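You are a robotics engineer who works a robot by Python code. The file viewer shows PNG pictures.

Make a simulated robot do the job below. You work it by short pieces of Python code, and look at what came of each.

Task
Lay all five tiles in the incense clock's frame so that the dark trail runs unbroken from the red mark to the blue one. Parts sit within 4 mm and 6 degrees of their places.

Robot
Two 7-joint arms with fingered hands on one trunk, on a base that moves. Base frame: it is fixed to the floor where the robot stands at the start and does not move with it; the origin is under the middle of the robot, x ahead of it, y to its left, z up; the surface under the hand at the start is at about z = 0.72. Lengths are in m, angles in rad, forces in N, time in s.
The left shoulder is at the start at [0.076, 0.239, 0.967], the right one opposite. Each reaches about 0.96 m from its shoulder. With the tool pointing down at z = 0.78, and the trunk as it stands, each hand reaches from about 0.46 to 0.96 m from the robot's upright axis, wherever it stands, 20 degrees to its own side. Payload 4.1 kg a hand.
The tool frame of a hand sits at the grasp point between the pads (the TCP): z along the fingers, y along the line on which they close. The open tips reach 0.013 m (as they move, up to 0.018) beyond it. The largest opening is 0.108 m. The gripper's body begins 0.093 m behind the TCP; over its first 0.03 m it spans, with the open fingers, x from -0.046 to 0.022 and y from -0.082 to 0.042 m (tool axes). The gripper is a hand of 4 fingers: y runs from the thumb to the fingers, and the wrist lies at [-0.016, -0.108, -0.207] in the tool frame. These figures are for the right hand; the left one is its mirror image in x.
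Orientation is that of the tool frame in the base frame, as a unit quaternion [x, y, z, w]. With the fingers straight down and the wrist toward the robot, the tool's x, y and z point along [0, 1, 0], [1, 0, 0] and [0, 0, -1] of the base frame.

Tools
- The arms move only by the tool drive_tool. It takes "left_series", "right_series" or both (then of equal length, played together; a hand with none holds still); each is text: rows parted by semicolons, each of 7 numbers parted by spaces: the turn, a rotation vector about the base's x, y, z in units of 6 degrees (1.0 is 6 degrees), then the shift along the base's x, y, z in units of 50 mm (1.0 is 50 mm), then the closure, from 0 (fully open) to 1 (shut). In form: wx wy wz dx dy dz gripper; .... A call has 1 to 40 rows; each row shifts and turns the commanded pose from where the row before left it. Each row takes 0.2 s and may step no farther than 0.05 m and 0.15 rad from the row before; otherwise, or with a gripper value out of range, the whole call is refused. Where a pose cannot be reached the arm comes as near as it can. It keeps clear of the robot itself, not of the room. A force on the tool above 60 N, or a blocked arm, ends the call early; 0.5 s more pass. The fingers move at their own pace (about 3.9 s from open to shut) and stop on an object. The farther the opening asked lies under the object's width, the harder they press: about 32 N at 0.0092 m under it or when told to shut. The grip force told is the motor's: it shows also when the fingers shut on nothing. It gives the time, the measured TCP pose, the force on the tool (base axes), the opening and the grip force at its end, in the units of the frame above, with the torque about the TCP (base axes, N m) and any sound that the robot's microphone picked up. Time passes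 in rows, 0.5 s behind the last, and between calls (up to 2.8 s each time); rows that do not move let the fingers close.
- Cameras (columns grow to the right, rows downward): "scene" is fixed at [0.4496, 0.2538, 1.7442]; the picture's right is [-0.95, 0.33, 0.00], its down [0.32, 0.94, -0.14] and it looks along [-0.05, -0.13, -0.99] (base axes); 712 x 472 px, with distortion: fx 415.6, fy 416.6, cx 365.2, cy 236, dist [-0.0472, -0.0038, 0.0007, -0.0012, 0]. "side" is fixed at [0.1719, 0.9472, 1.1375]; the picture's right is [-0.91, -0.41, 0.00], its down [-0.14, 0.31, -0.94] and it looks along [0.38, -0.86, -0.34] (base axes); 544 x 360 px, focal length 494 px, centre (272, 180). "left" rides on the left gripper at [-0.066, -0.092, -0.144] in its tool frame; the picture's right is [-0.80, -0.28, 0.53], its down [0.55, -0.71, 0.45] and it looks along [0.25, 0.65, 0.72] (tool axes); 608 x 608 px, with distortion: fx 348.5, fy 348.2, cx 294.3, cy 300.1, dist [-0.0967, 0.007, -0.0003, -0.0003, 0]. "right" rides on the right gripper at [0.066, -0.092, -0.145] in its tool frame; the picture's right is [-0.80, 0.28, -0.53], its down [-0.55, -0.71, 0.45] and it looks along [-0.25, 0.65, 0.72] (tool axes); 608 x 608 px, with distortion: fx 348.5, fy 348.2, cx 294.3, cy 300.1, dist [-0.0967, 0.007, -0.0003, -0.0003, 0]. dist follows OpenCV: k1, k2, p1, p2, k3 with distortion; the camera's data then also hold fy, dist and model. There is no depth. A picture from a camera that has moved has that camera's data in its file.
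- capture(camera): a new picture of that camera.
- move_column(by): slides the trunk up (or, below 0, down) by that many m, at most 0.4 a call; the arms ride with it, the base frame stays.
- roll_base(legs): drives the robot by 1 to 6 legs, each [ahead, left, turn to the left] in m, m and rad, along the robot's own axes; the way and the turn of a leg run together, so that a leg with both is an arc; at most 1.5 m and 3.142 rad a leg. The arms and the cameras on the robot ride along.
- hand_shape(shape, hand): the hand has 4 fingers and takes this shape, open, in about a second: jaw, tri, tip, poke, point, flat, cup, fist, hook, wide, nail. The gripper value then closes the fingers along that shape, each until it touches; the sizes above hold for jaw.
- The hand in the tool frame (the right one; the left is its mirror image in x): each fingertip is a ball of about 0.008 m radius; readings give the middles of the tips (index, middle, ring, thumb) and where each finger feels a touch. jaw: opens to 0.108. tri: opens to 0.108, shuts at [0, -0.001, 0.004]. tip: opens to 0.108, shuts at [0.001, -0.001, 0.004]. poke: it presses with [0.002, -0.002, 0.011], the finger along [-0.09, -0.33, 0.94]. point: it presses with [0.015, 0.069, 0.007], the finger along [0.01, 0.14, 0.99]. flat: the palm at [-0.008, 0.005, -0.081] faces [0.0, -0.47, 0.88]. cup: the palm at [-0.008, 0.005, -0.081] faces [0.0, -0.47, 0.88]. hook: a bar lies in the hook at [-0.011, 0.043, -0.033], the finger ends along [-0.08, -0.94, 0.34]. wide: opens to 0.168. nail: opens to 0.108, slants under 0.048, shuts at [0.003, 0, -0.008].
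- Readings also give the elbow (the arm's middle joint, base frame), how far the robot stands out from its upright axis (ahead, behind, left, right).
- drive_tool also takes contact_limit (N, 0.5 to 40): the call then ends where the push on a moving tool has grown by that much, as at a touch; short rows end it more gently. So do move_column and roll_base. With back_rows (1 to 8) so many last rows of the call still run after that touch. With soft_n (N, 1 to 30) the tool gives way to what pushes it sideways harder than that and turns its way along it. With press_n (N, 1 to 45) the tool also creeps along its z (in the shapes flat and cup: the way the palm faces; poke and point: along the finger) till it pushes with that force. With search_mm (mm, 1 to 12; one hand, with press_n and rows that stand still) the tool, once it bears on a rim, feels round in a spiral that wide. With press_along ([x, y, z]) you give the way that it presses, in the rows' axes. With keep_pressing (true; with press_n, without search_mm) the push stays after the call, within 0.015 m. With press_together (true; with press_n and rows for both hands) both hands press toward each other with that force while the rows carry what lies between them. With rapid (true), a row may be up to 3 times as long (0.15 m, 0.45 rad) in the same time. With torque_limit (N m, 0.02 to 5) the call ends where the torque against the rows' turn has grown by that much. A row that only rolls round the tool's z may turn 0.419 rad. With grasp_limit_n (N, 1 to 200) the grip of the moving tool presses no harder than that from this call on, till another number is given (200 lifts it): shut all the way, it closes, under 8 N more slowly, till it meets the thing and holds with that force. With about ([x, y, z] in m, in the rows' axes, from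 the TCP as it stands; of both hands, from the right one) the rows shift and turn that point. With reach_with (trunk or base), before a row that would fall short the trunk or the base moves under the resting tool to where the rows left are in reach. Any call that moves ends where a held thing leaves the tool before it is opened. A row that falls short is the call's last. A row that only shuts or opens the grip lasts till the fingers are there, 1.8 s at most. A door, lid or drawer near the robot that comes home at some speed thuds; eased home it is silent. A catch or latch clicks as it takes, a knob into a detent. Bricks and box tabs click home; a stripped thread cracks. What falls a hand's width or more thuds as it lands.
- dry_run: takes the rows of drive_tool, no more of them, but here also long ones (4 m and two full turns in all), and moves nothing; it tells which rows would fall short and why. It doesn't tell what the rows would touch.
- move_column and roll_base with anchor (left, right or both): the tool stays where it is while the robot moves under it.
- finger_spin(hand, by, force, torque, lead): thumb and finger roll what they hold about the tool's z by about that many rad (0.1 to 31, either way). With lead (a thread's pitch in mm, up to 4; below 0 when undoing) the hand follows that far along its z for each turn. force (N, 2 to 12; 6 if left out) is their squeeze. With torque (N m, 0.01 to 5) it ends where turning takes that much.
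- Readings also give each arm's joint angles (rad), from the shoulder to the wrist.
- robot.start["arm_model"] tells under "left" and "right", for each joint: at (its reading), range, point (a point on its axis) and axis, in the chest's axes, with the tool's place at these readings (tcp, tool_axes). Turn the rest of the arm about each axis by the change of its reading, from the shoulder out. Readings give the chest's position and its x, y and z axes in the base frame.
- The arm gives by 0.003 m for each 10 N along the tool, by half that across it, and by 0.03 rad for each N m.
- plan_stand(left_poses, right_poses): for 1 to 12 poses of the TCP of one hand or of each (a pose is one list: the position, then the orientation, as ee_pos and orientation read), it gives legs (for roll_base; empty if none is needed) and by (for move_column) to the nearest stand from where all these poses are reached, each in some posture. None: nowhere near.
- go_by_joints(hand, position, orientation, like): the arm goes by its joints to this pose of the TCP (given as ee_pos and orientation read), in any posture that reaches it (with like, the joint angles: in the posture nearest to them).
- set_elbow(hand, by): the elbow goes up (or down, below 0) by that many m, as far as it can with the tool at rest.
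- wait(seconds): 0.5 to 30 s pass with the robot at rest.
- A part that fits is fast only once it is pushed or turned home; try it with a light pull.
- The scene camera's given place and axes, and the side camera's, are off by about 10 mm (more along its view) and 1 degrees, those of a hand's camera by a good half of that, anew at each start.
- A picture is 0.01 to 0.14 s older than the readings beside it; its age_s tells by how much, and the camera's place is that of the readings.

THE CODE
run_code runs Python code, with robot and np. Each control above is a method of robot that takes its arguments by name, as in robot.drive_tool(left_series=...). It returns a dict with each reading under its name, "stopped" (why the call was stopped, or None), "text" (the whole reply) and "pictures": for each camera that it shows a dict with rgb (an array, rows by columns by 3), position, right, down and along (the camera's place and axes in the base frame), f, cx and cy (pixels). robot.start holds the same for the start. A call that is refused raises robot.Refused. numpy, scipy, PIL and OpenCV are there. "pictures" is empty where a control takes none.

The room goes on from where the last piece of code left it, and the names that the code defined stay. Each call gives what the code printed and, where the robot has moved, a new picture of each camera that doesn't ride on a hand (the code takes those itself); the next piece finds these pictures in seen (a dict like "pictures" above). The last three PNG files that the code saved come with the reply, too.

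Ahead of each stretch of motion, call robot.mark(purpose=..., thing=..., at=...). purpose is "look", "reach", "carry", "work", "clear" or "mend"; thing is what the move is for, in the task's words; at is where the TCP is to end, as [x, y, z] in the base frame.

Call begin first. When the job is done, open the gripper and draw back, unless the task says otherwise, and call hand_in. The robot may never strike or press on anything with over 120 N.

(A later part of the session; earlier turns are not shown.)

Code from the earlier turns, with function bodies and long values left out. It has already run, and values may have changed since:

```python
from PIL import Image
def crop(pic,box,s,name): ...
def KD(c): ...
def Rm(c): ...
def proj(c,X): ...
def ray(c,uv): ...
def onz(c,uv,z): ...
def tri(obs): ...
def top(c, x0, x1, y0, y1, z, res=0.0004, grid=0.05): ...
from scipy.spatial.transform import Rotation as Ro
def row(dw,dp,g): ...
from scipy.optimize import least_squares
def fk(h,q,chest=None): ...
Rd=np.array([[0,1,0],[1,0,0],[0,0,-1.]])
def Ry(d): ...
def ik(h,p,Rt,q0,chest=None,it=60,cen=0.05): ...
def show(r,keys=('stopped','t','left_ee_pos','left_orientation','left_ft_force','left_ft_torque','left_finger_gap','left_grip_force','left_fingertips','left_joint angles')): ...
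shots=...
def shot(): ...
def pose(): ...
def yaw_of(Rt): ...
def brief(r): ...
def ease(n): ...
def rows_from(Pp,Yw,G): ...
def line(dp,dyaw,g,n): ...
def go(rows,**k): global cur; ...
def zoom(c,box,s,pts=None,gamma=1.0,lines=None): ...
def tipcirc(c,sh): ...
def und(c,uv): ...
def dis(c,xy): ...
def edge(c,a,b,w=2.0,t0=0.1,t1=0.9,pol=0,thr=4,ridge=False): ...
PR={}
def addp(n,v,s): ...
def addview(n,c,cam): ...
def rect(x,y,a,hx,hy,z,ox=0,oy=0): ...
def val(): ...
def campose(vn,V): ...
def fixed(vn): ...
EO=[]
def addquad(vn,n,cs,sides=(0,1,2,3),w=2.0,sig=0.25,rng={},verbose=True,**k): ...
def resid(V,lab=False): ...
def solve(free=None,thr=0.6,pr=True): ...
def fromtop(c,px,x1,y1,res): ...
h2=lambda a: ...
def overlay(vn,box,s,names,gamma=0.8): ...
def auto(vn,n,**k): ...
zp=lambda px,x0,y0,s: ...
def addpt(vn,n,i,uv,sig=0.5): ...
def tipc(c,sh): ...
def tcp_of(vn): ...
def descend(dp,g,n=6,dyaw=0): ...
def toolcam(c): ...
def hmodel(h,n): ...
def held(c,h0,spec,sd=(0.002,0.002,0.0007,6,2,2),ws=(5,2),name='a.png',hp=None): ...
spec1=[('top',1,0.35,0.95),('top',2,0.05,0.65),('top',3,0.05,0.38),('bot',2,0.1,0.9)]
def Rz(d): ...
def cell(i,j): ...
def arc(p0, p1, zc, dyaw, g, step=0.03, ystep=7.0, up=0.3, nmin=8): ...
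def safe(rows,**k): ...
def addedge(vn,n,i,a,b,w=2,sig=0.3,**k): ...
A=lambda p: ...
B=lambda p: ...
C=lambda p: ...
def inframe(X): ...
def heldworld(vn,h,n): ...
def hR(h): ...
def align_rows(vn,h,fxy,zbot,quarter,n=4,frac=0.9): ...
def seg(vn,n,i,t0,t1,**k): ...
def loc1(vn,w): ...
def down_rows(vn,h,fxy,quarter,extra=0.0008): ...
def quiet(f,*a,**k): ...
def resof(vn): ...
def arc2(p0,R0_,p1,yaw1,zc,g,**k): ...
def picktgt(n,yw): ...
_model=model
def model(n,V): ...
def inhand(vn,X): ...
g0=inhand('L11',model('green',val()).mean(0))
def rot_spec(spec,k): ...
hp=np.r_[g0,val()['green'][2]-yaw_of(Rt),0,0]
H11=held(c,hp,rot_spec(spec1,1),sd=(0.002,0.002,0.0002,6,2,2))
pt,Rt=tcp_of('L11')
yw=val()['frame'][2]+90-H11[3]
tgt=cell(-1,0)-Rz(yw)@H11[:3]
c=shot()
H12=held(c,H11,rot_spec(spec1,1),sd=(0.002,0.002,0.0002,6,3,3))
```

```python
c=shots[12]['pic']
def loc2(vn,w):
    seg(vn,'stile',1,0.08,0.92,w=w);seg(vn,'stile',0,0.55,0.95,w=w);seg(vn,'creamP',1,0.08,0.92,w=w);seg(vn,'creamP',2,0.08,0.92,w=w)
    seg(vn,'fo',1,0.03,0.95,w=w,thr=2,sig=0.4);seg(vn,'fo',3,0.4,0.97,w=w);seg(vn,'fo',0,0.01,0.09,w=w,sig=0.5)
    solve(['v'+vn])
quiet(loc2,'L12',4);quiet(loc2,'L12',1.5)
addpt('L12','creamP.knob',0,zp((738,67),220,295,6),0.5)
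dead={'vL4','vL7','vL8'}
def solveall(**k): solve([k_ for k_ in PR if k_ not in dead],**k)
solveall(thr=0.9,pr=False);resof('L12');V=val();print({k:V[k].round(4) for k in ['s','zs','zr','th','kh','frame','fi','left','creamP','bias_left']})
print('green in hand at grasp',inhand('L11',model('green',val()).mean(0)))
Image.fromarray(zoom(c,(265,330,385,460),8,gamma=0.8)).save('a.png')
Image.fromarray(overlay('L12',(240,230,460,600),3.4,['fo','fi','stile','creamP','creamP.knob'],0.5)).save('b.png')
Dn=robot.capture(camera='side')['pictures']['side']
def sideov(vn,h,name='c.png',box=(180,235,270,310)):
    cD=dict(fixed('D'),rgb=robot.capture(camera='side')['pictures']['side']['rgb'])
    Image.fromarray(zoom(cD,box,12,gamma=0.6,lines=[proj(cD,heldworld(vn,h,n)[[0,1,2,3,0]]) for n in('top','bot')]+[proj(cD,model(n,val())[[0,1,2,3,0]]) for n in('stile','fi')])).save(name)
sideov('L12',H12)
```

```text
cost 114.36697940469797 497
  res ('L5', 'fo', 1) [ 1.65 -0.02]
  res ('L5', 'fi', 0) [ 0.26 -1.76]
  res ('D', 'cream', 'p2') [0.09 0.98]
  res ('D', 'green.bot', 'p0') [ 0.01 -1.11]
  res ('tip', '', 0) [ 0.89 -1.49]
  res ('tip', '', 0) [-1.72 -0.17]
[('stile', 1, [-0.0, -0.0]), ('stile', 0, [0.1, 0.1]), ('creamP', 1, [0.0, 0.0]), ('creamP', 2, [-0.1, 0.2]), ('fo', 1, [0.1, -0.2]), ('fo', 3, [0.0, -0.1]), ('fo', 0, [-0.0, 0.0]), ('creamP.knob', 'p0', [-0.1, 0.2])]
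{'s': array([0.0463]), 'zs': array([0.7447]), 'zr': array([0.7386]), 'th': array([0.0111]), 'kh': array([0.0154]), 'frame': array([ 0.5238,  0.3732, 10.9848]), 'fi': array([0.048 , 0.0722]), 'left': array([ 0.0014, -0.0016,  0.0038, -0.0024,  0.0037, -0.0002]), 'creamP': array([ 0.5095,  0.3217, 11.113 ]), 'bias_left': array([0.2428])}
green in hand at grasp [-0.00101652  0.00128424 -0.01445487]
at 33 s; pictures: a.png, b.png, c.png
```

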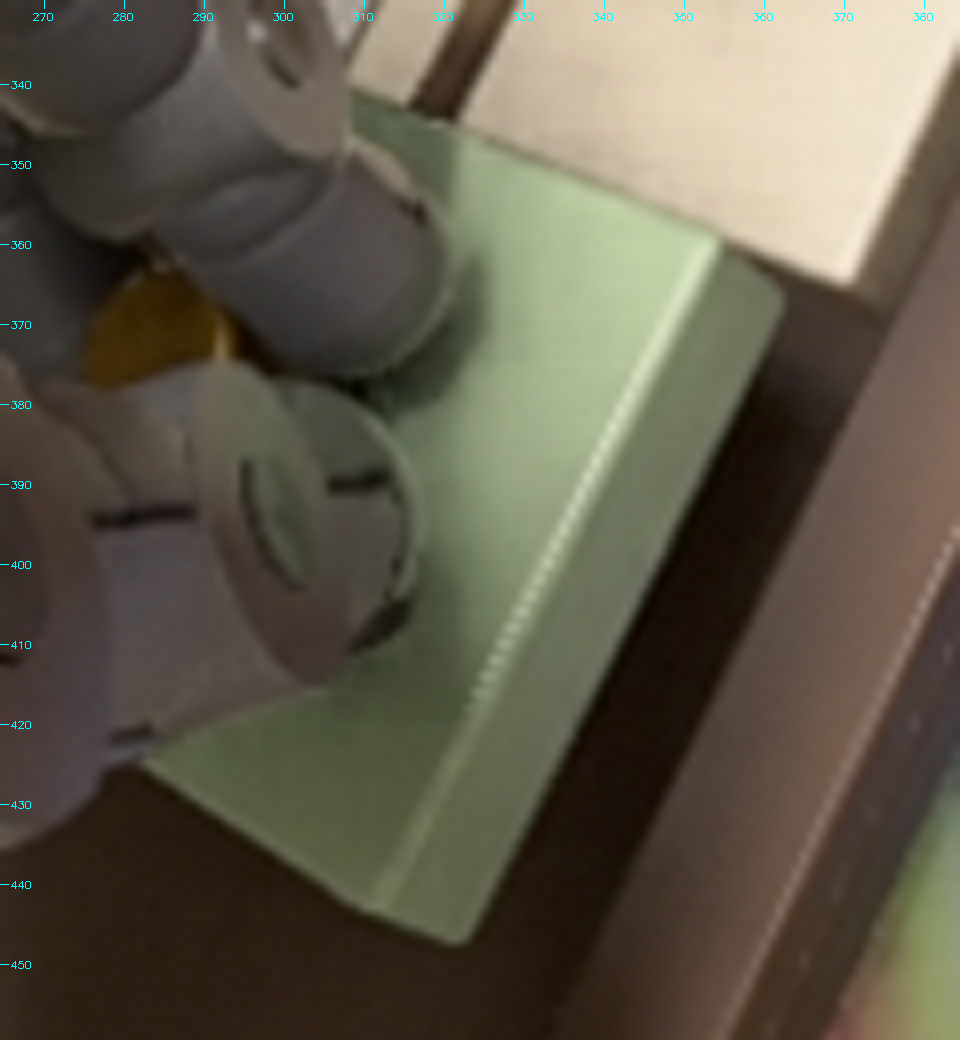

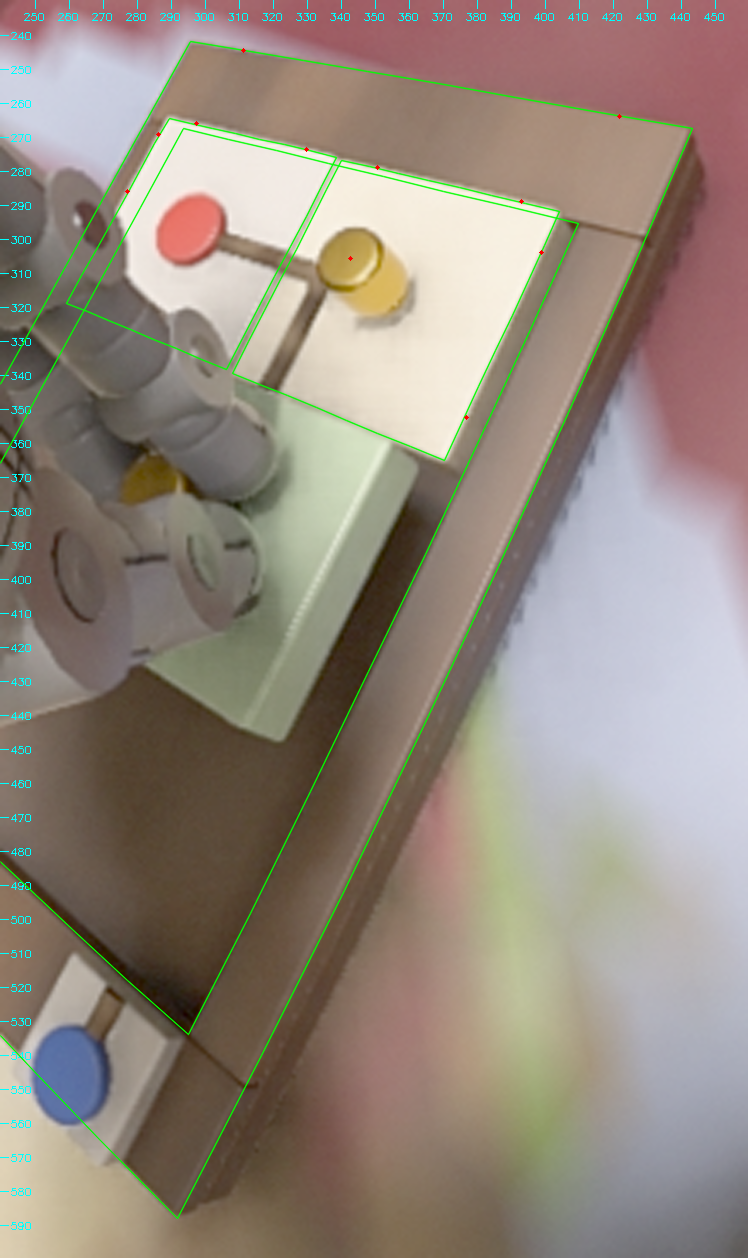

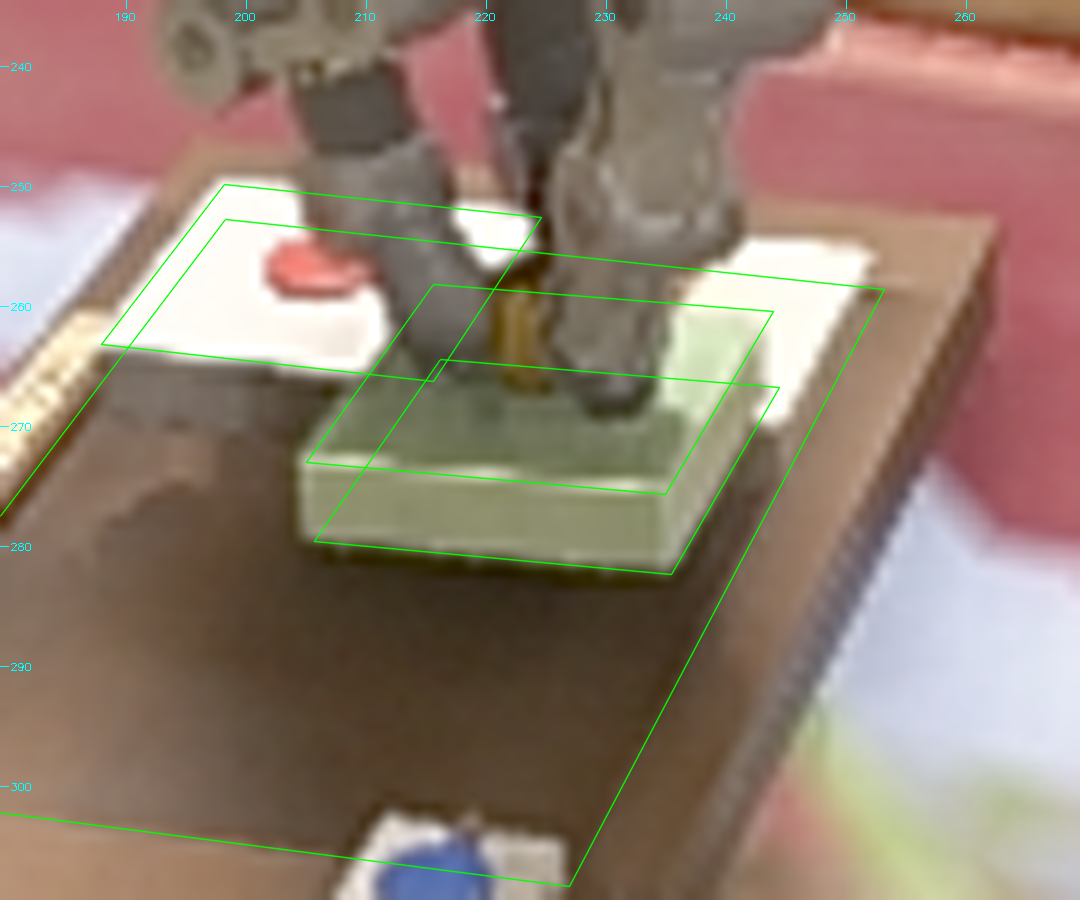

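```python
def held(c,h0,spec,sd=(0.002,0.002,0.0003,6,3,3),ws=(4,1.5),name='a.png',hp=None,man=[],knob=None):
    tc=toolcam(c);h=np.array(h0,float);M=Rm(tc);sd=np.array(sd);hp=np.array(h0 if hp is None else hp,float)
    for w in ws:
        ob=[(n,i,und(tc,uv),1) for n,i,uv in man]
        for n,i,t0,t1 in spec:
            uv=proj(tc,hmodel(h,n));r=edge(tc,uv[i],uv[(i+1)%4],w,t0,t1,thr=2.5)
            if r is not None and r[1]>0.4: ob.append((n,i,r[0],float(r[1])))
        def f(x,raw=False):
            hh=hp+x*sd;o=[]
            for n,i,E,_ in ob:
                q=(hmodel(hh,n)[[i,(i+1)%4]]-tc['position'])@M.T;q=q[:,:2]/q[:,2:];d=q[1]-q[0];d/=np.hypot(*d)
                o.append((E-q[0])@np.array([d[1],-d[0]])*348.5-(0.4 if n=='top' else 0.2))
            if knob is not None: o.append((np.array(knob)-proj(tc,hmodel(hh,'knob'))[0])*0.6)
            return o if raw else np.r_[np.concatenate(o)/0.3,x]
        s=least_squares(f,(h-hp)/sd);h=hp+s.x*sd
    print('held',h.round(4),'+-',(np.sqrt(np.diag(np.linalg.inv(s.jac.T@s.jac)))*sd).round(4));print([(o[0],o[1],round(o[3],2)) for o in ob],np.round(f(s.x,True),2).tolist())
    ln=[proj(tc,hmodel(h,n)[[0,1,2,3,0]]) for n in('top','bot')]
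    Image.fromarray(np.hstack([zoom(tc,(250,320,380,460),5,pts=[p for o in ob for p in dis(tc,o[2])]+list(proj(tc,hmodel(h,'knob'))),lines=ln,gamma=0.6),zoom(tc,(250,320,380,460),5,gamma=0.7)])).save(name)
    return h
sp=rot_spec(spec1,1)
H12=held(c,H12,sp[1:],hp=np.r_[0,0.001,-0.0143,126,0,0],man=[('top',2,zp([(365,93),(700,231)],265,330,8))],knob=(284.4,373))
pt,Rt=tcp_of('L12');print(pt,yaw_of(Rt))
print('held bottom',inframe(heldworld('L12',H12,'bot')).round(4));print(inframe(model('creamP',val())).round(4))
```

```text
held [  0.0004   0.002   -0.0141 127.3188   0.3877   2.8885] +- [0.0002 0.0001 0.0003 0.3498 0.6797 0.709 ]
[('top', 2, 1), ('top', 3, 0.93), ('top', 0, 1.0), ('bot', 3, 1.0)] [[0.18, -0.07], [-0.05, 0.15], [0.09, 0.27], [-0.21, 0.23], [-0.03, -0.54]]
[0.49948927 0.36866303 0.7755759 ] -26.17645604209331
held bottom [[-0.0469  0.025   0.7522]
 [-0.0006  0.0252  0.7504]
 [-0.0005 -0.0211  0.7486]
 [-0.0468 -0.0213  0.7504]]
[[-0.0007 -0.0246  0.7447]
 [-0.0006 -0.071   0.7447]
 [-0.0469 -0.0711  0.7447]
 [-0.047  -0.0247  0.7447]]
at 33 s; pictures: a.png
```

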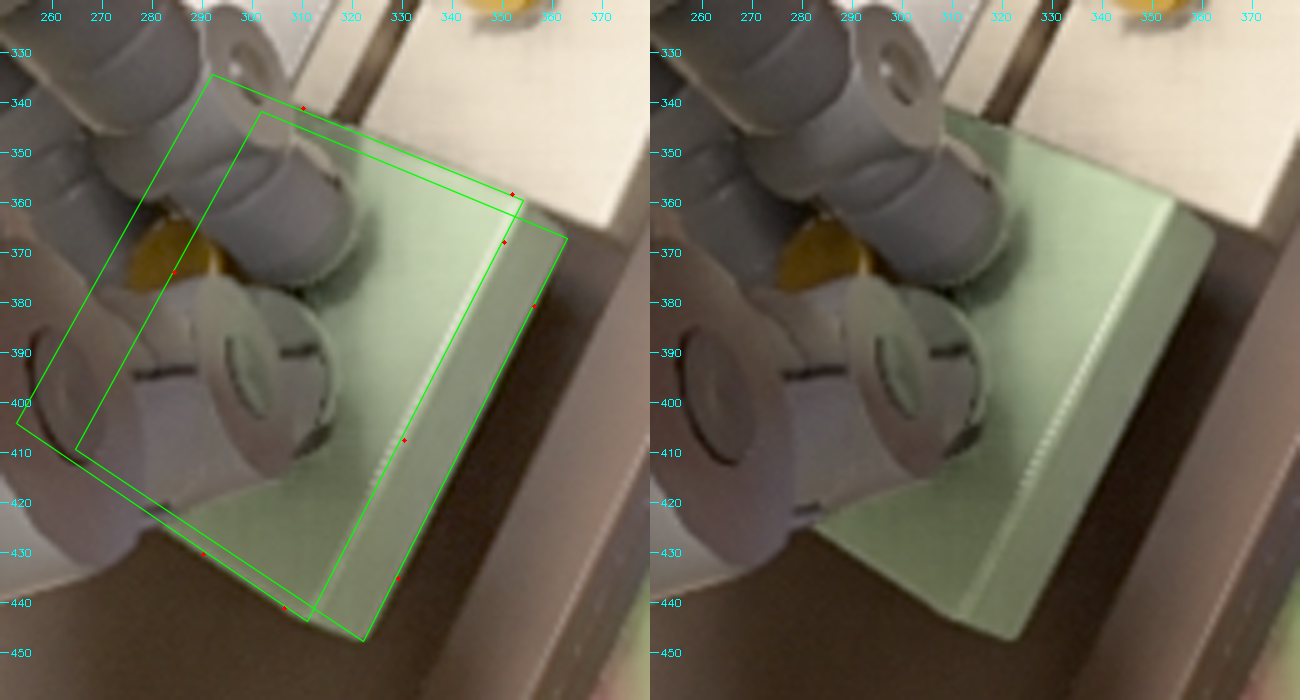

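```python
def place_rows(vn,h,fxy,off,quarter,frac=0.9,extra=0.0006):
    V=val();F=Rz(V['frame'][2]);pt,Rt=tcp_of(vn);RH=Rt@Rd.T;Rtile=RH@hR(h)
    w=Ro.from_matrix(Rz(V['frame'][2]+quarter)@Rtile.T).as_rotvec();w[:2]*=frac
    b=Ro.from_rotvec(w).as_matrix()@RH@hmodel(h,'bot').mean(0);zf=V['zs'][0]-V['th'][0]
    G=lambda k,z:np.r_[V['frame'][:2],z]+F@[*(np.array(fxy)+k*np.array(off)),0]-b
    W=[pt,(pt+G(1,zf+0.013))/2,G(1,zf+0.013),G(1,zf+0.009),G(1,zf+0.0055),G(1,zf+0.003),G(0,zf+0.0015),G(0,zf-extra)]
    print('total',(W[-1]-pt).round(4),np.rad2deg(w).round(2))
    return '; '.join(row(w/2 if i<2 else [0,0,0],W[i+1]-W[i],1) for i in range(len(W)-1))
go(place_rows('L12',H12,(-0.024,0.0),(0.0016,0.0016),90),contact_limit=4)
c=shot();addview('L13',c,'left');PR['vL13'][0]=PR['vL12'][0].copy()
quiet(loc2,'L13',4);quiet(loc2,'L13',1.5);resof('L13')
H13=held(c,H12,sp[:3],knob=(284.4,373),ws=(2.5,1.5))
pt,Rt=tcp_of('L13');print(pt,yaw_of(Rt))
print('held bottom',inframe(heldworld('L13',H13,'bot')).round(4))
def sidez(name='c.png',box=(150,235,270,325)): Image.fromarray(zoom(robot.capture(camera='side')['pictures']['side'],box,9,gamma=0.7)).save(name)
sidez()
```

```text
total [-0.001  -0.0013 -0.0174] [-1.57 -2.33 -0.16]
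t: 35.2
left_ee_pos: [0.4981, 0.3668, 0.7574]
left_orientation: [0.848, 0.529, 0.012, 0.02]
left_ft_force: [0.4, -0.7, -0.6]
left_ft_torque: [-0.01, 0.01, 0.01]
left_finger_gap: 0.0018
left_grip_force: 8.2
left_fingertips: [[-0.0099, 0.0046, 0.0044], [0.0103, 0.0083, 0.0037], [0.0274, -0.0052, -0.0717], [-0.0008, -0.0111, 0.0029]]
left_touch: [[-0.004, 0.0032, 0.0045], [0.0062, 0.0065, 0.0035], -, [0.0008, -0.0058, 0.0047]]
left_joint angles: [-0.079, 0.93, -0.386, 2.042, 0.686, -0.822, 0.168]
left_elbow: [0.0714, 0.5383, 0.9962]
left joints allow a turn about the tool's z of: [4.538, -2.618]
chest position: [0.0037, 0.002, 1.2347]
yaw -26.09 z [ 0.0415 -0.0212 -0.9989] stopped None
shot 13
[('stile', 1, [0.0, -0.1]), ('stile', 0, [0.1, 0.3]), ('creamP', 1, [-0.1, 0.1]), ('creamP', 2, [-0.0, 0.2]), ('fo', 1, [0.0, -0.0]), ('fo', 3, [-0.0, -0.1]), ('fo', 0, [0.0, 0.1])]
held [ -0.0007   0.0002  -0.0135 126.3469  -4.1196   6.8865] +- [0.0004 0.0003 0.0003 0.4324 1.1648 1.3497]
[('top', 2, 1.0), ('top', 3, 1.0), ('top', 0, 1.0)] [[0.44, 0.58], [0.08, 0.15], [0.12, 0.76], [-0.31, -0.1]]
[0.49804529 0.36711756 0.75871035] -26.197552006129808
held bottom [[-0.0502  0.0225  0.7361]
 [-0.0041  0.0217  0.7315]
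 [-0.0048 -0.0246  0.7322]
 [-0.0509 -0.0238  0.7369]]
at 35 s; pictures: scene, side, a.png, c.png
```

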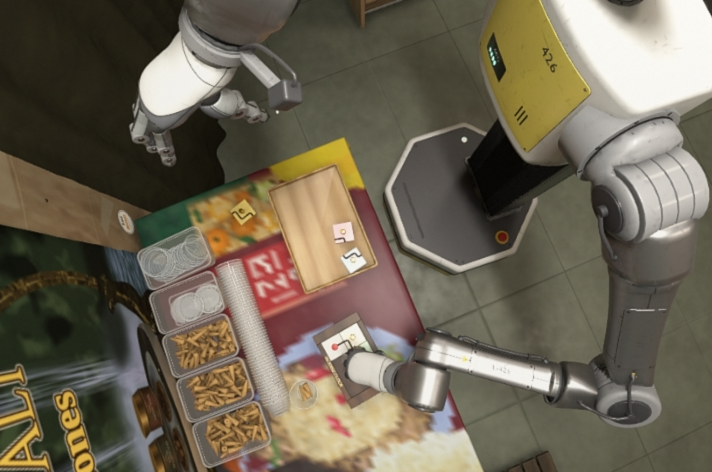

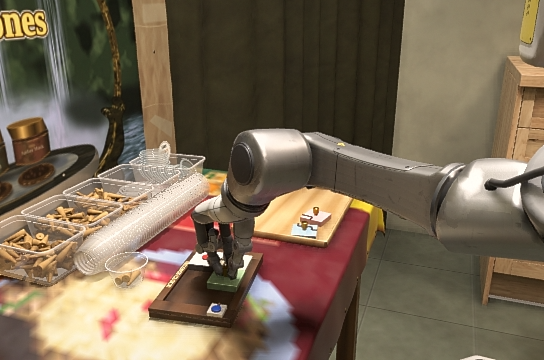

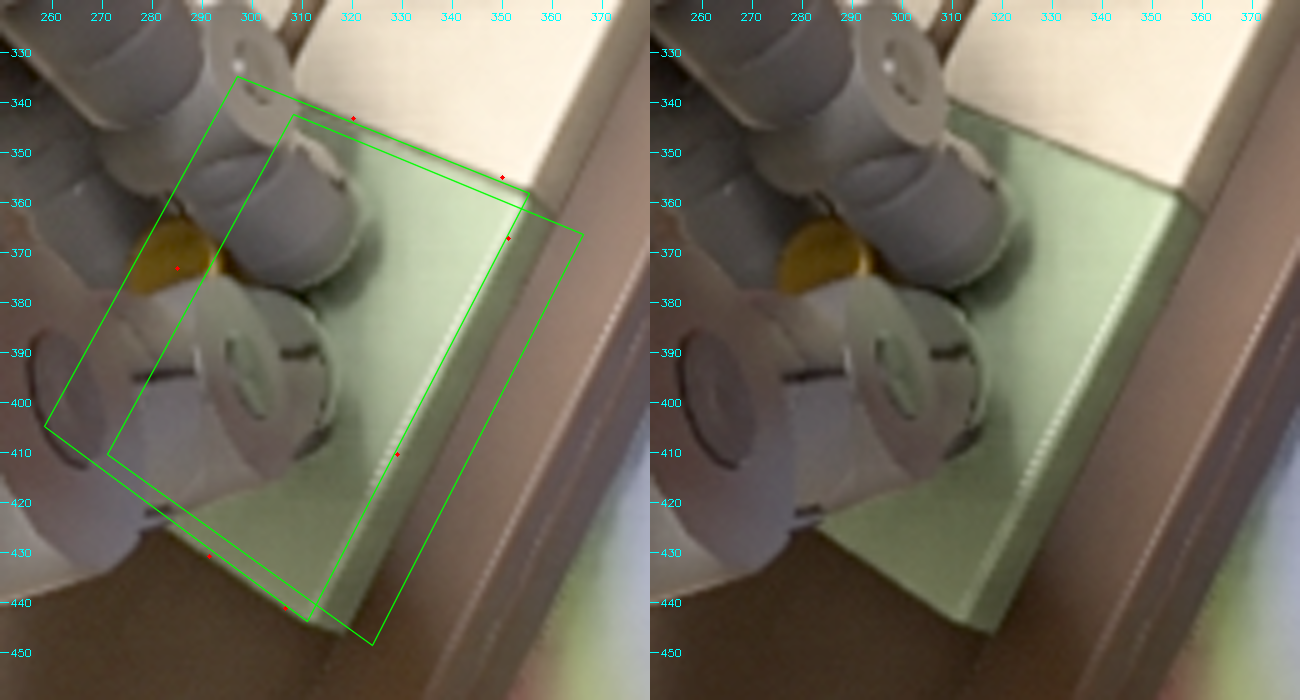

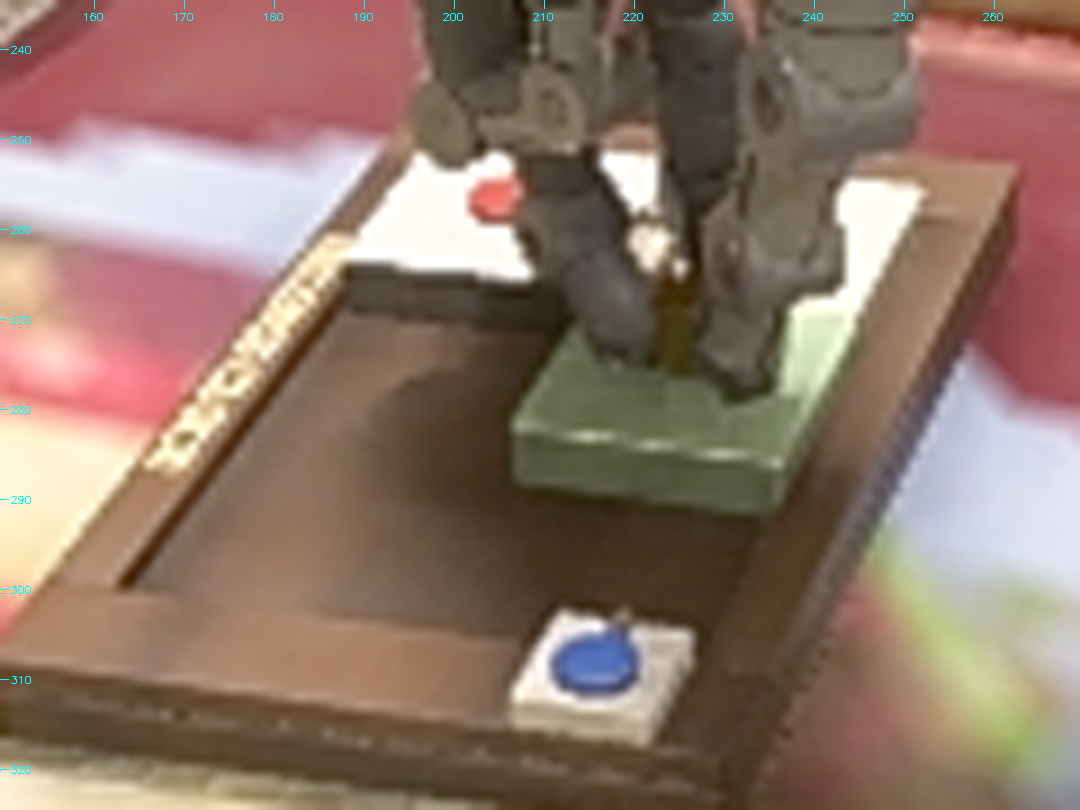

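```python
pt,Rt=tcp_of('L13')
robot.mark(purpose='clear',thing='green tile',at=pt.tolist())
go('0 0 0 0 0 0 0.74')
c=shot();addview('L14',c,'left');PR['vL14'][0]=PR['vL13'][0].copy()
addp('greenP',[*cell(-1,0)[:2],11],np.array([0.003,0.003,3]))
Image.fromarray(overlay('L14',(220,250,420,470),5,['fi','creamP','greenP','greenP.knob'],0.6)).save('a.png')
yw=val()['blue'][2]-32;tgt=picktgt('blue',yw)
robot.mark(purpose='reach',thing='light blue tile',at=tgt.tolist())
safe(arc2(pt,Rt,tgt+[0,0,0.025],yw,0.805,0.70,up=0.4))
c=shot();addview('L15',c,'left')
Image.fromarray(overlay('L15',(150,100,608,608),2.4,['yellow','pink','blue','blue.knob'],0.7)).save('b.png')
sidez()
```

```text
t: 37.7
left_ee_pos: [0.4983, 0.3668, 0.7578]
left_orientation: [0.848, 0.529, 0.012, 0.019]
left_ft_force: [-1.4, 0.6, 4.4]
left_mean force: [-0.01, 0.13, 0.81]
left_ft_torque: [0.05, 0.1, 0.01]
left_finger_gap: 0.028
left_grip_force: 0.0
left_fingertips: [[-0.0098, 0.0221, 0.0037], [0.0093, 0.0211, 0.0042], [0.0271, -0.0077, -0.0604], [0.0011, -0.0218, 0.0026]]
left_touch: [-, -, -, [-0.0027, -0.0243, 0.013]]
left_joint angles: [-0.077, 0.93, -0.387, 2.042, 0.688, -0.824, 0.168]
left_elbow: [0.0714, 0.5383, 0.9962]
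left joints allow a turn about the tool's z of: [4.538, -2.618]
chest position: [0.0032, 0.0025, 1.2352]
yaw -26.09 z [ 0.0405 -0.0195 -0.999 ] stopped None
shot 14
rows 13
t: 40.8
left_ee_pos: [0.4528, 0.1506, 0.7755]
left_orientation: [0.803, 0.596, -0.002, 0.001]
left_ft_force: [-0.3, 0.1, 0.3]
left_ft_torque: [0.01, -0.04, 0.01]
left_finger_gap: 0.0324
left_grip_force: 0.1
left_fingertips: [[-0.009, 0.0237, 0.0044], [0.0086, 0.0235, 0.0044], [0.0271, -0.0077, -0.0604], [0.0019, -0.0243, 0.0025]]
left_joint angles: [0.005, 0.483, -0.71, 2.234, 0.026, -1.342, 0.588]
left_elbow: [0.0962, 0.3997, 0.8881]
left joints allow a turn about the tool's z of: [5.236, -1.396]
chest position: [0.0038, 0.0005, 1.2366]
yaw -16.83 z [-0.002 -0.004 -1.   ] stopped None
shot 15
at 41 s; pictures: scene, side, a.png, b.png, c.png
```

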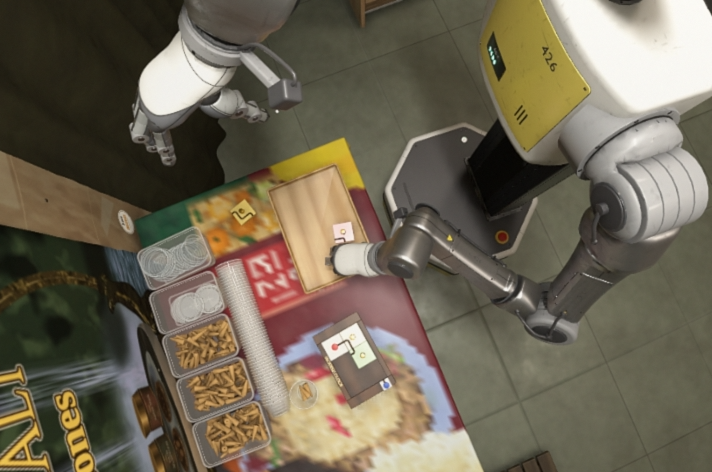

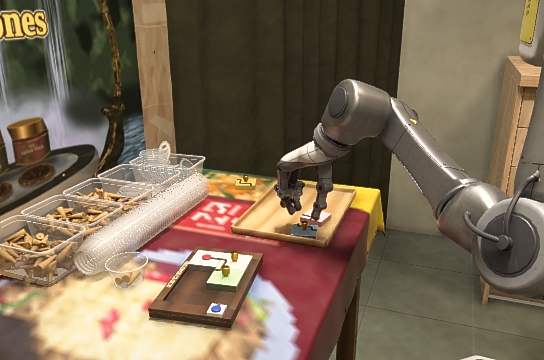

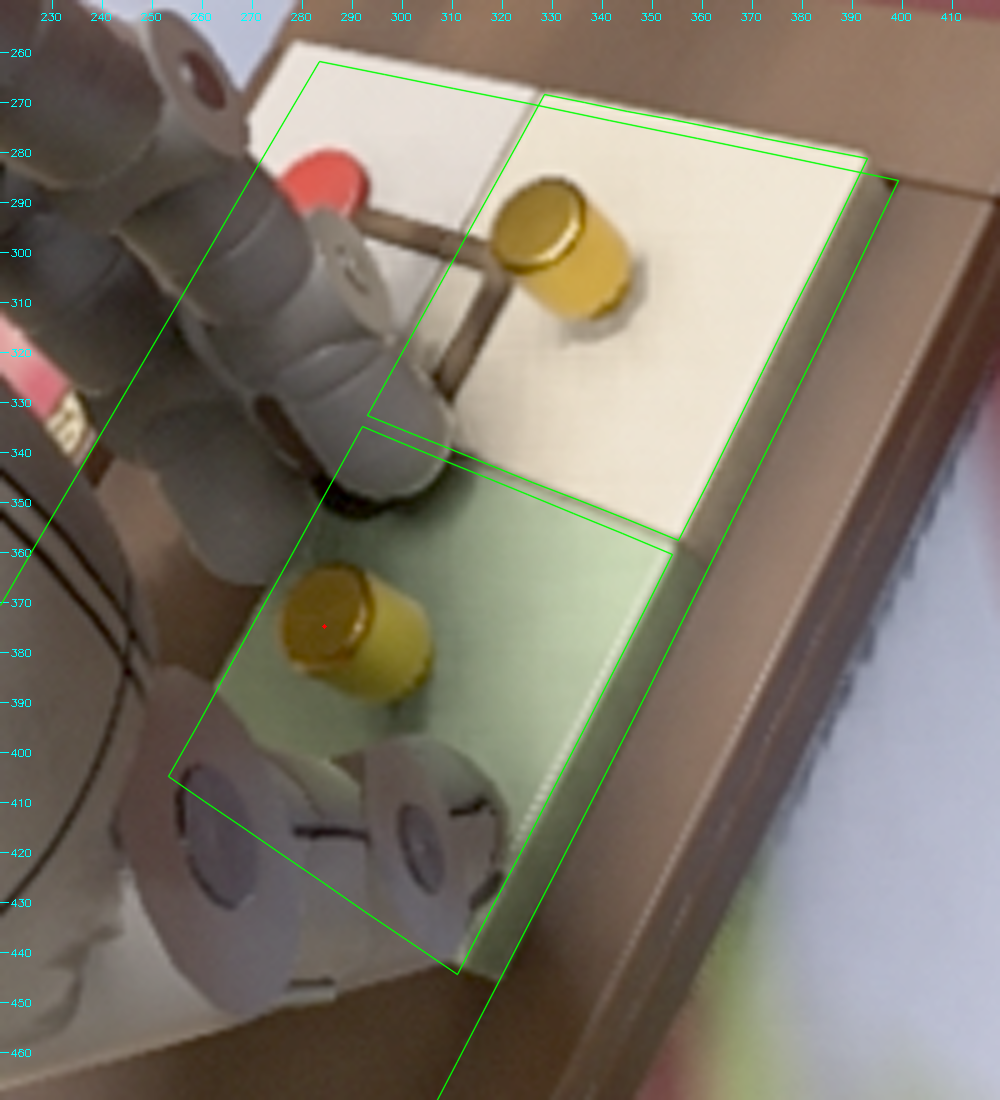

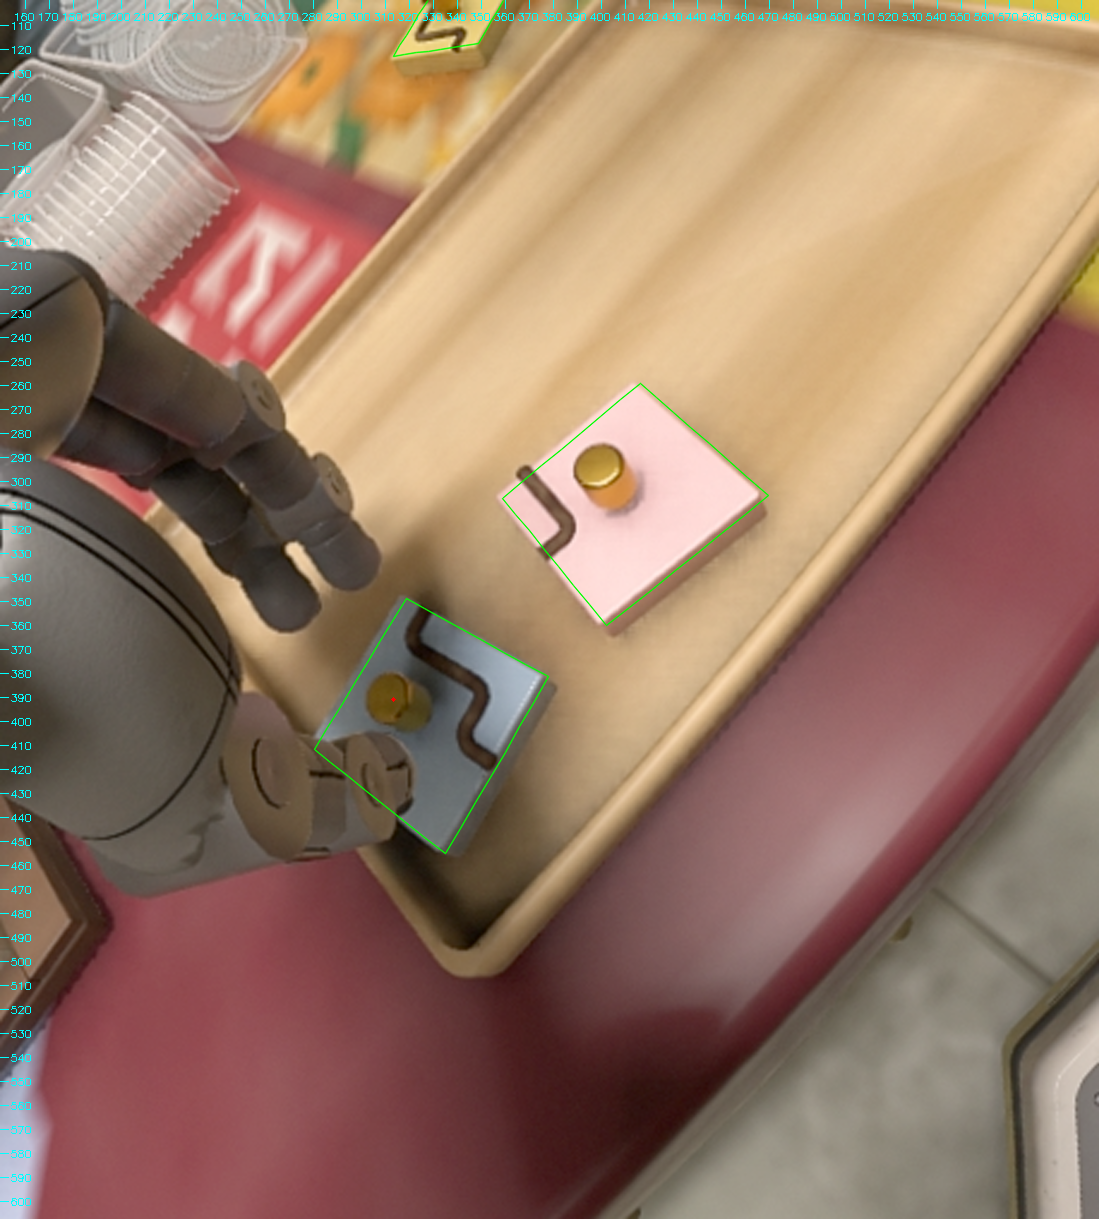

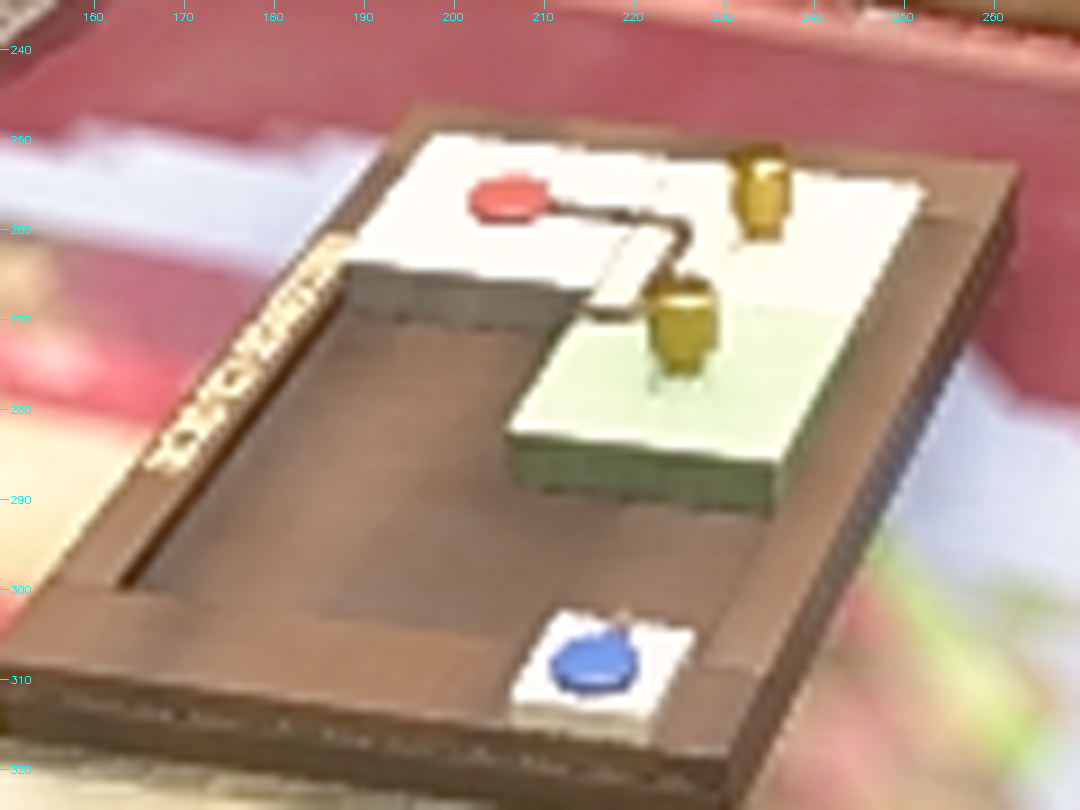

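```python
for w in (4,1.8):
    quiet(auto,'L15','pink',w=w);quiet(auto,'L15','yellow',w=w,sides=(2,3));quiet(auto,'L15','blue',w=w,sides=(0,1,2),rng={0:(0.1,0.9),1:(0.3,0.95),2:(0.05,0.4)})
    quiet(solve,['vL15'])
quiet(loc2,'L14',2)
addpt('L14','greenP.knob',0,zp((323,618),220,250,5),0.5);addpt('L14','creamP.knob',0,zp((538,222),220,250,5),0.5)
quiet(seg,'L14','greenP',2,0.05,0.65,w=1.5);quiet(seg,'L14','greenP',0,0.33,0.52,w=2,thr=2)
dead|={'vL6','vL13'};EO[:]=[e for e in EO if e[0] not in('L6','L13')]
solveall(thr=0.9,pr=False);resof('L15');resof('L14')
print(inframe(model('greenP',val())).round(4))
KN=np.array([-0.0000,0.0007,-0.0162])
pt,Rt=tcp_of('L15');tgt=picktgt('blue',yaw_of(Rt));print(tgt-pt)
assert np.abs((tgt-pt)[:2]).max()<0.003
go(descend(tgt-pt,0.73,4)+'; 0 0 0 0 0 0 0.73; 0 0 0 0 0 0 1; 0 0 0 0 0 0 1',grasp_limit_n=8)
c=shot();addview('L16',c,'left');PR['vL16'][0]=PR['vL15'][0].copy()
for w in (4,1.8):
    quiet(auto,'L16','pink',w=w);quiet(auto,'L16','yellow',w=w,sides=(2,3));quiet(solve,['vL16'])
resof('L16')
pt,Rt=tcp_of('L16');g0=inhand('L16',model('blue',val()).mean(0));print(pt,g0)
hp=np.r_[g0,val()['blue'][2]-yaw_of(Rt),0,0]
H16=held(c,hp,spec1)
```

```text
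cost 122.17801797961808 532
  res ('L5', 'fo', 1) [1.67 0.01]
  res ('L5', 'fi', 0) [ 0.31 -1.71]
  res ('D', 'green.bot', 'p0') [-0.02 -1.06]
  res ('tip', '', 0) [ 0.8  -1.31]
  res ('tip', '', 0) [-1.8  -0.07]
[('pink', 0, [-0.0, 0.2]), ('pink', 1, [-0.1, 0.1]), ('pink', 2, [0.0, -0.0]), ('pink', 3, [0.1, -0.1]), ('yellow', 2, [0.0, -0.0]), ('yellow', 3, [0.1, 0.1]), ('blue', 0, [0.0, 0.2]), ('blue', 1, [0.4, -0.2]), ('blue', 2, [0.1, 0.2])]
[('stile', 1, [-0.0, -0.2]), ('stile', 0, [0.0, 0.2]), ('creamP', 1, [-0.0, 0.1]), ('creamP', 2, [0.1, 0.1]), ('fo', 1, [0.0, -0.2]), ('fo', 3, [-0.0, -0.1]), ('fo', 0, [-0.1, 0.1]), ('greenP', 2, [0.0, 0.2]), ('greenP', 0, [0.0, 0.1]), ('greenP.knob', 'p0', [-0.2, -0.1]), ('creamP.knob', 'p0', [-0.1, -0.4])]
[[-0.0007  0.0227  0.7453]
 [-0.0008 -0.0236  0.7453]
 [-0.047  -0.0235  0.7453]
 [-0.0469  0.0227  0.7453]]
[-0.0005027   0.00114823 -0.02354161]
t: 44.2
left_ee_pos: [0.451, 0.1523, 0.7505]
left_orientation: [0.803, 0.596, -0.002, 0.001]
left_ft_force: [0.2, -0.2, -0.4]
left_mean force: [0.19, -0.08, 0.15]
left_ft_torque: [-0.03, -0.02, 0.03]
left_finger_gap: 0.0024
left_grip_force: 5.4
left_fingertips: [[-0.0094, 0.0057, 0.0047], [0.0089, 0.0067, 0.0048], [0.0266, -0.0062, -0.0671], [0.0, -0.0126, 0.0026]]
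left_touch: [[-0.0036, 0.0029, 0.0036], [0.0057, 0.0034, 0.0057], -, [0.001, -0.0069, 0.0028]]
left_joint angles: [-0.019, 0.476, -0.717, 2.176, 0.003, -1.271, 0.585]
left_elbow: [0.0849, 0.395, 0.8872]
left joints allow a turn about the tool's z of: [5.236, -1.396]
chest position: [0.0037, 0.0006, 1.2366]
yaw -16.83 z [-0.002 -0.004 -1.   ] stopped None
shot 16
[('pink', 0, [0.2, 0.2]), ('pink', 1, [-0.1, 0.2]), ('pink', 2, [0.1, 0.1]), ('pink', 3, [0.2, -0.1]), ('yellow', 2, [-0.0, 0.1]), ('yellow', 3, [0.2, -0.1])]
[0.45176627 0.15084576 0.7527476 ] [ 0.00051709  0.00136951 -0.0161736 ]
held [-0.0014  0.0007 -0.0159 34.4474 -1.5966 -1.3567] +- [0.0001 0.0001 0.0003 0.4843 0.9399 0.8869]
[('top', 1, 1.0), ('top', 2, 0.68), ('top', 3, 1.0), ('bot', 2, 0.94)] [[0.42, 0.16], [-0.24, 0.38], [0.15, 0.38], [-0.01, -0.11]]
at 44 s; pictures: scene, side, a.png
```

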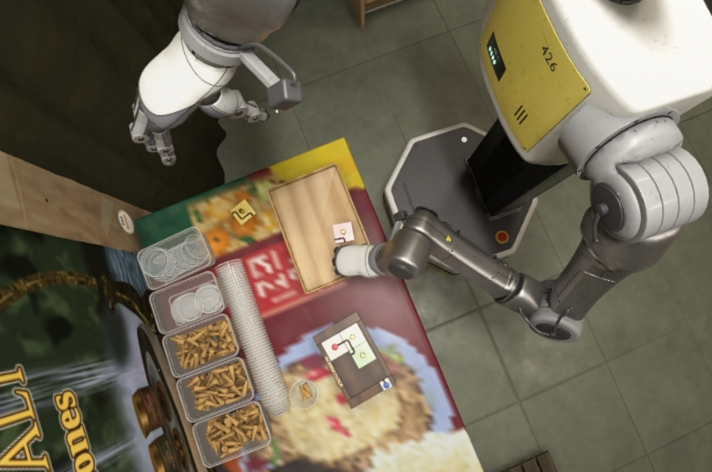

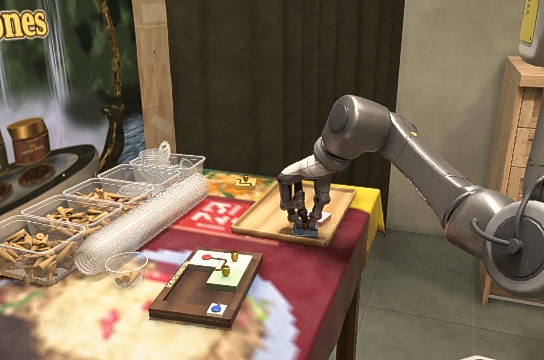

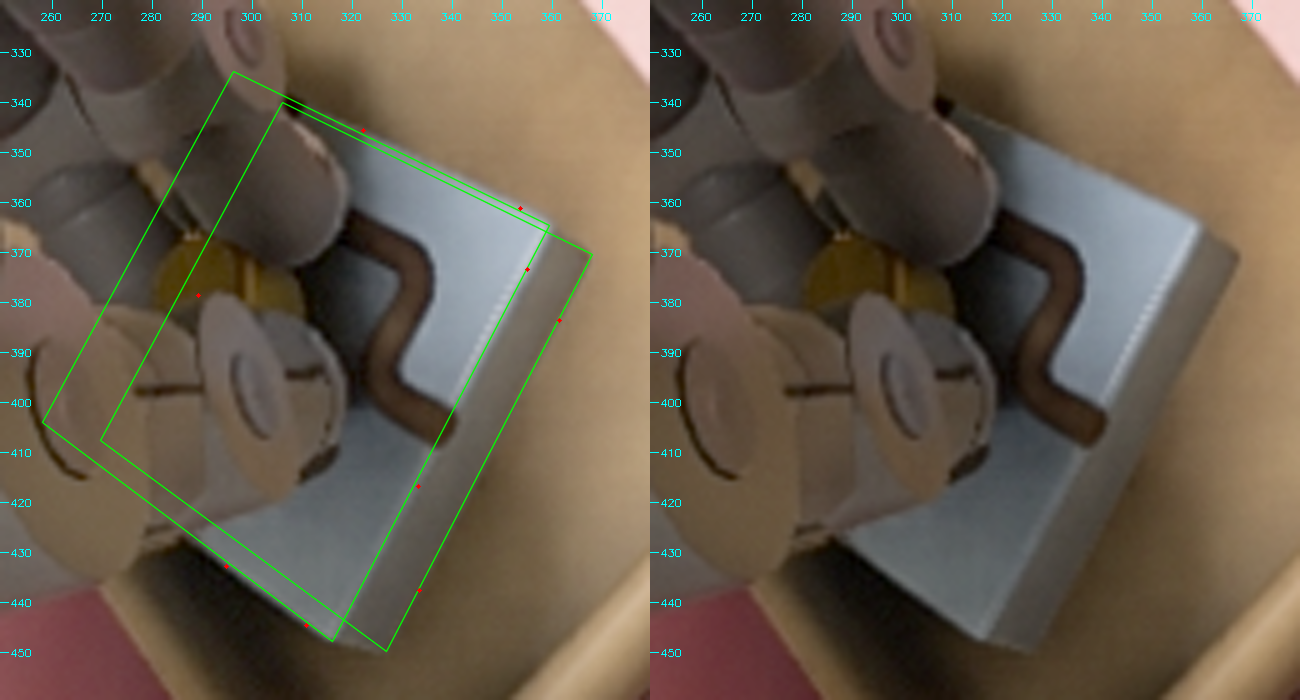

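```python
pt,Rt=tcp_of('L16');yw=val()['frame'][2]-90-H16[3]
tgt=cell(1,0)-Rz(yw)@H16[:3];print(tgt,yw)
robot.mark(purpose='carry',thing='light blue tile',at=tgt.tolist())
safe(arc2(pt,Rt,tgt+[0,0.0,0.016],yw,0.808,1))
c=shot();addview('L17',c,'left')
H17=held(c,H16,spec1)
Image.fromarray(overlay('L17',(150,200,608,608),2.6,['fo','fi','stile','creamP','greenP','creamP.knob','greenP.knob'],0.6)).save('b.png')
sidez()
```

```text
[0.54640863 0.37694154 0.76118104] -113.49392093025347
rows 22
t: 49.9
left_ee_pos: [0.547, 0.3791, 0.7765]
left_orientation: [0.979, -0.203, 0.002, -0.001]
left_ft_force: [0.0, -0.1, -1.2]
left_ft_torque: [0.03, 0.01, 0.0]
left_finger_gap: 0.0028
left_grip_force: 8.0
left_fingertips: [[-0.0094, 0.0057, 0.0047], [0.0104, 0.0075, 0.0039], [0.0262, -0.0044, -0.0696], [-0.0003, -0.0124, 0.0027]]
left_touch: [[-0.004, 0.0029, 0.0036], [0.0062, 0.0034, 0.0048], -, [0.0002, -0.0059, 0.0035]]
left_joint angles: [0.579, 0.984, -0.681, 1.461, 1.773, -1.477, -1.628]
left_elbow: [0.2714, 0.5251, 1.0724]
left joints allow a turn about the tool's z of: [1.92, -5.585]
chest position: [0.0048, 0.0021, 1.2358]
yaw -113.43 z [ 0.0043  0.0011 -1.    ] stopped None
shot 17
held [-0.0013  0.001  -0.0158 38.8852 -2.1241  1.3627] +- [0.0002 0.0001 0.0003 0.5091 0.9011 0.9288]
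[('top', 1, 0.93), ('top', 2, 0.8), ('top', 3, 0.87), ('bot', 2, 1.0)] [[0.11, 0.02], [0.12, -0.19], [-0.14, 0.26], [-0.05, 0.12]]
at 50 s; pictures: scene, side, a.png, b.png, c.png
```

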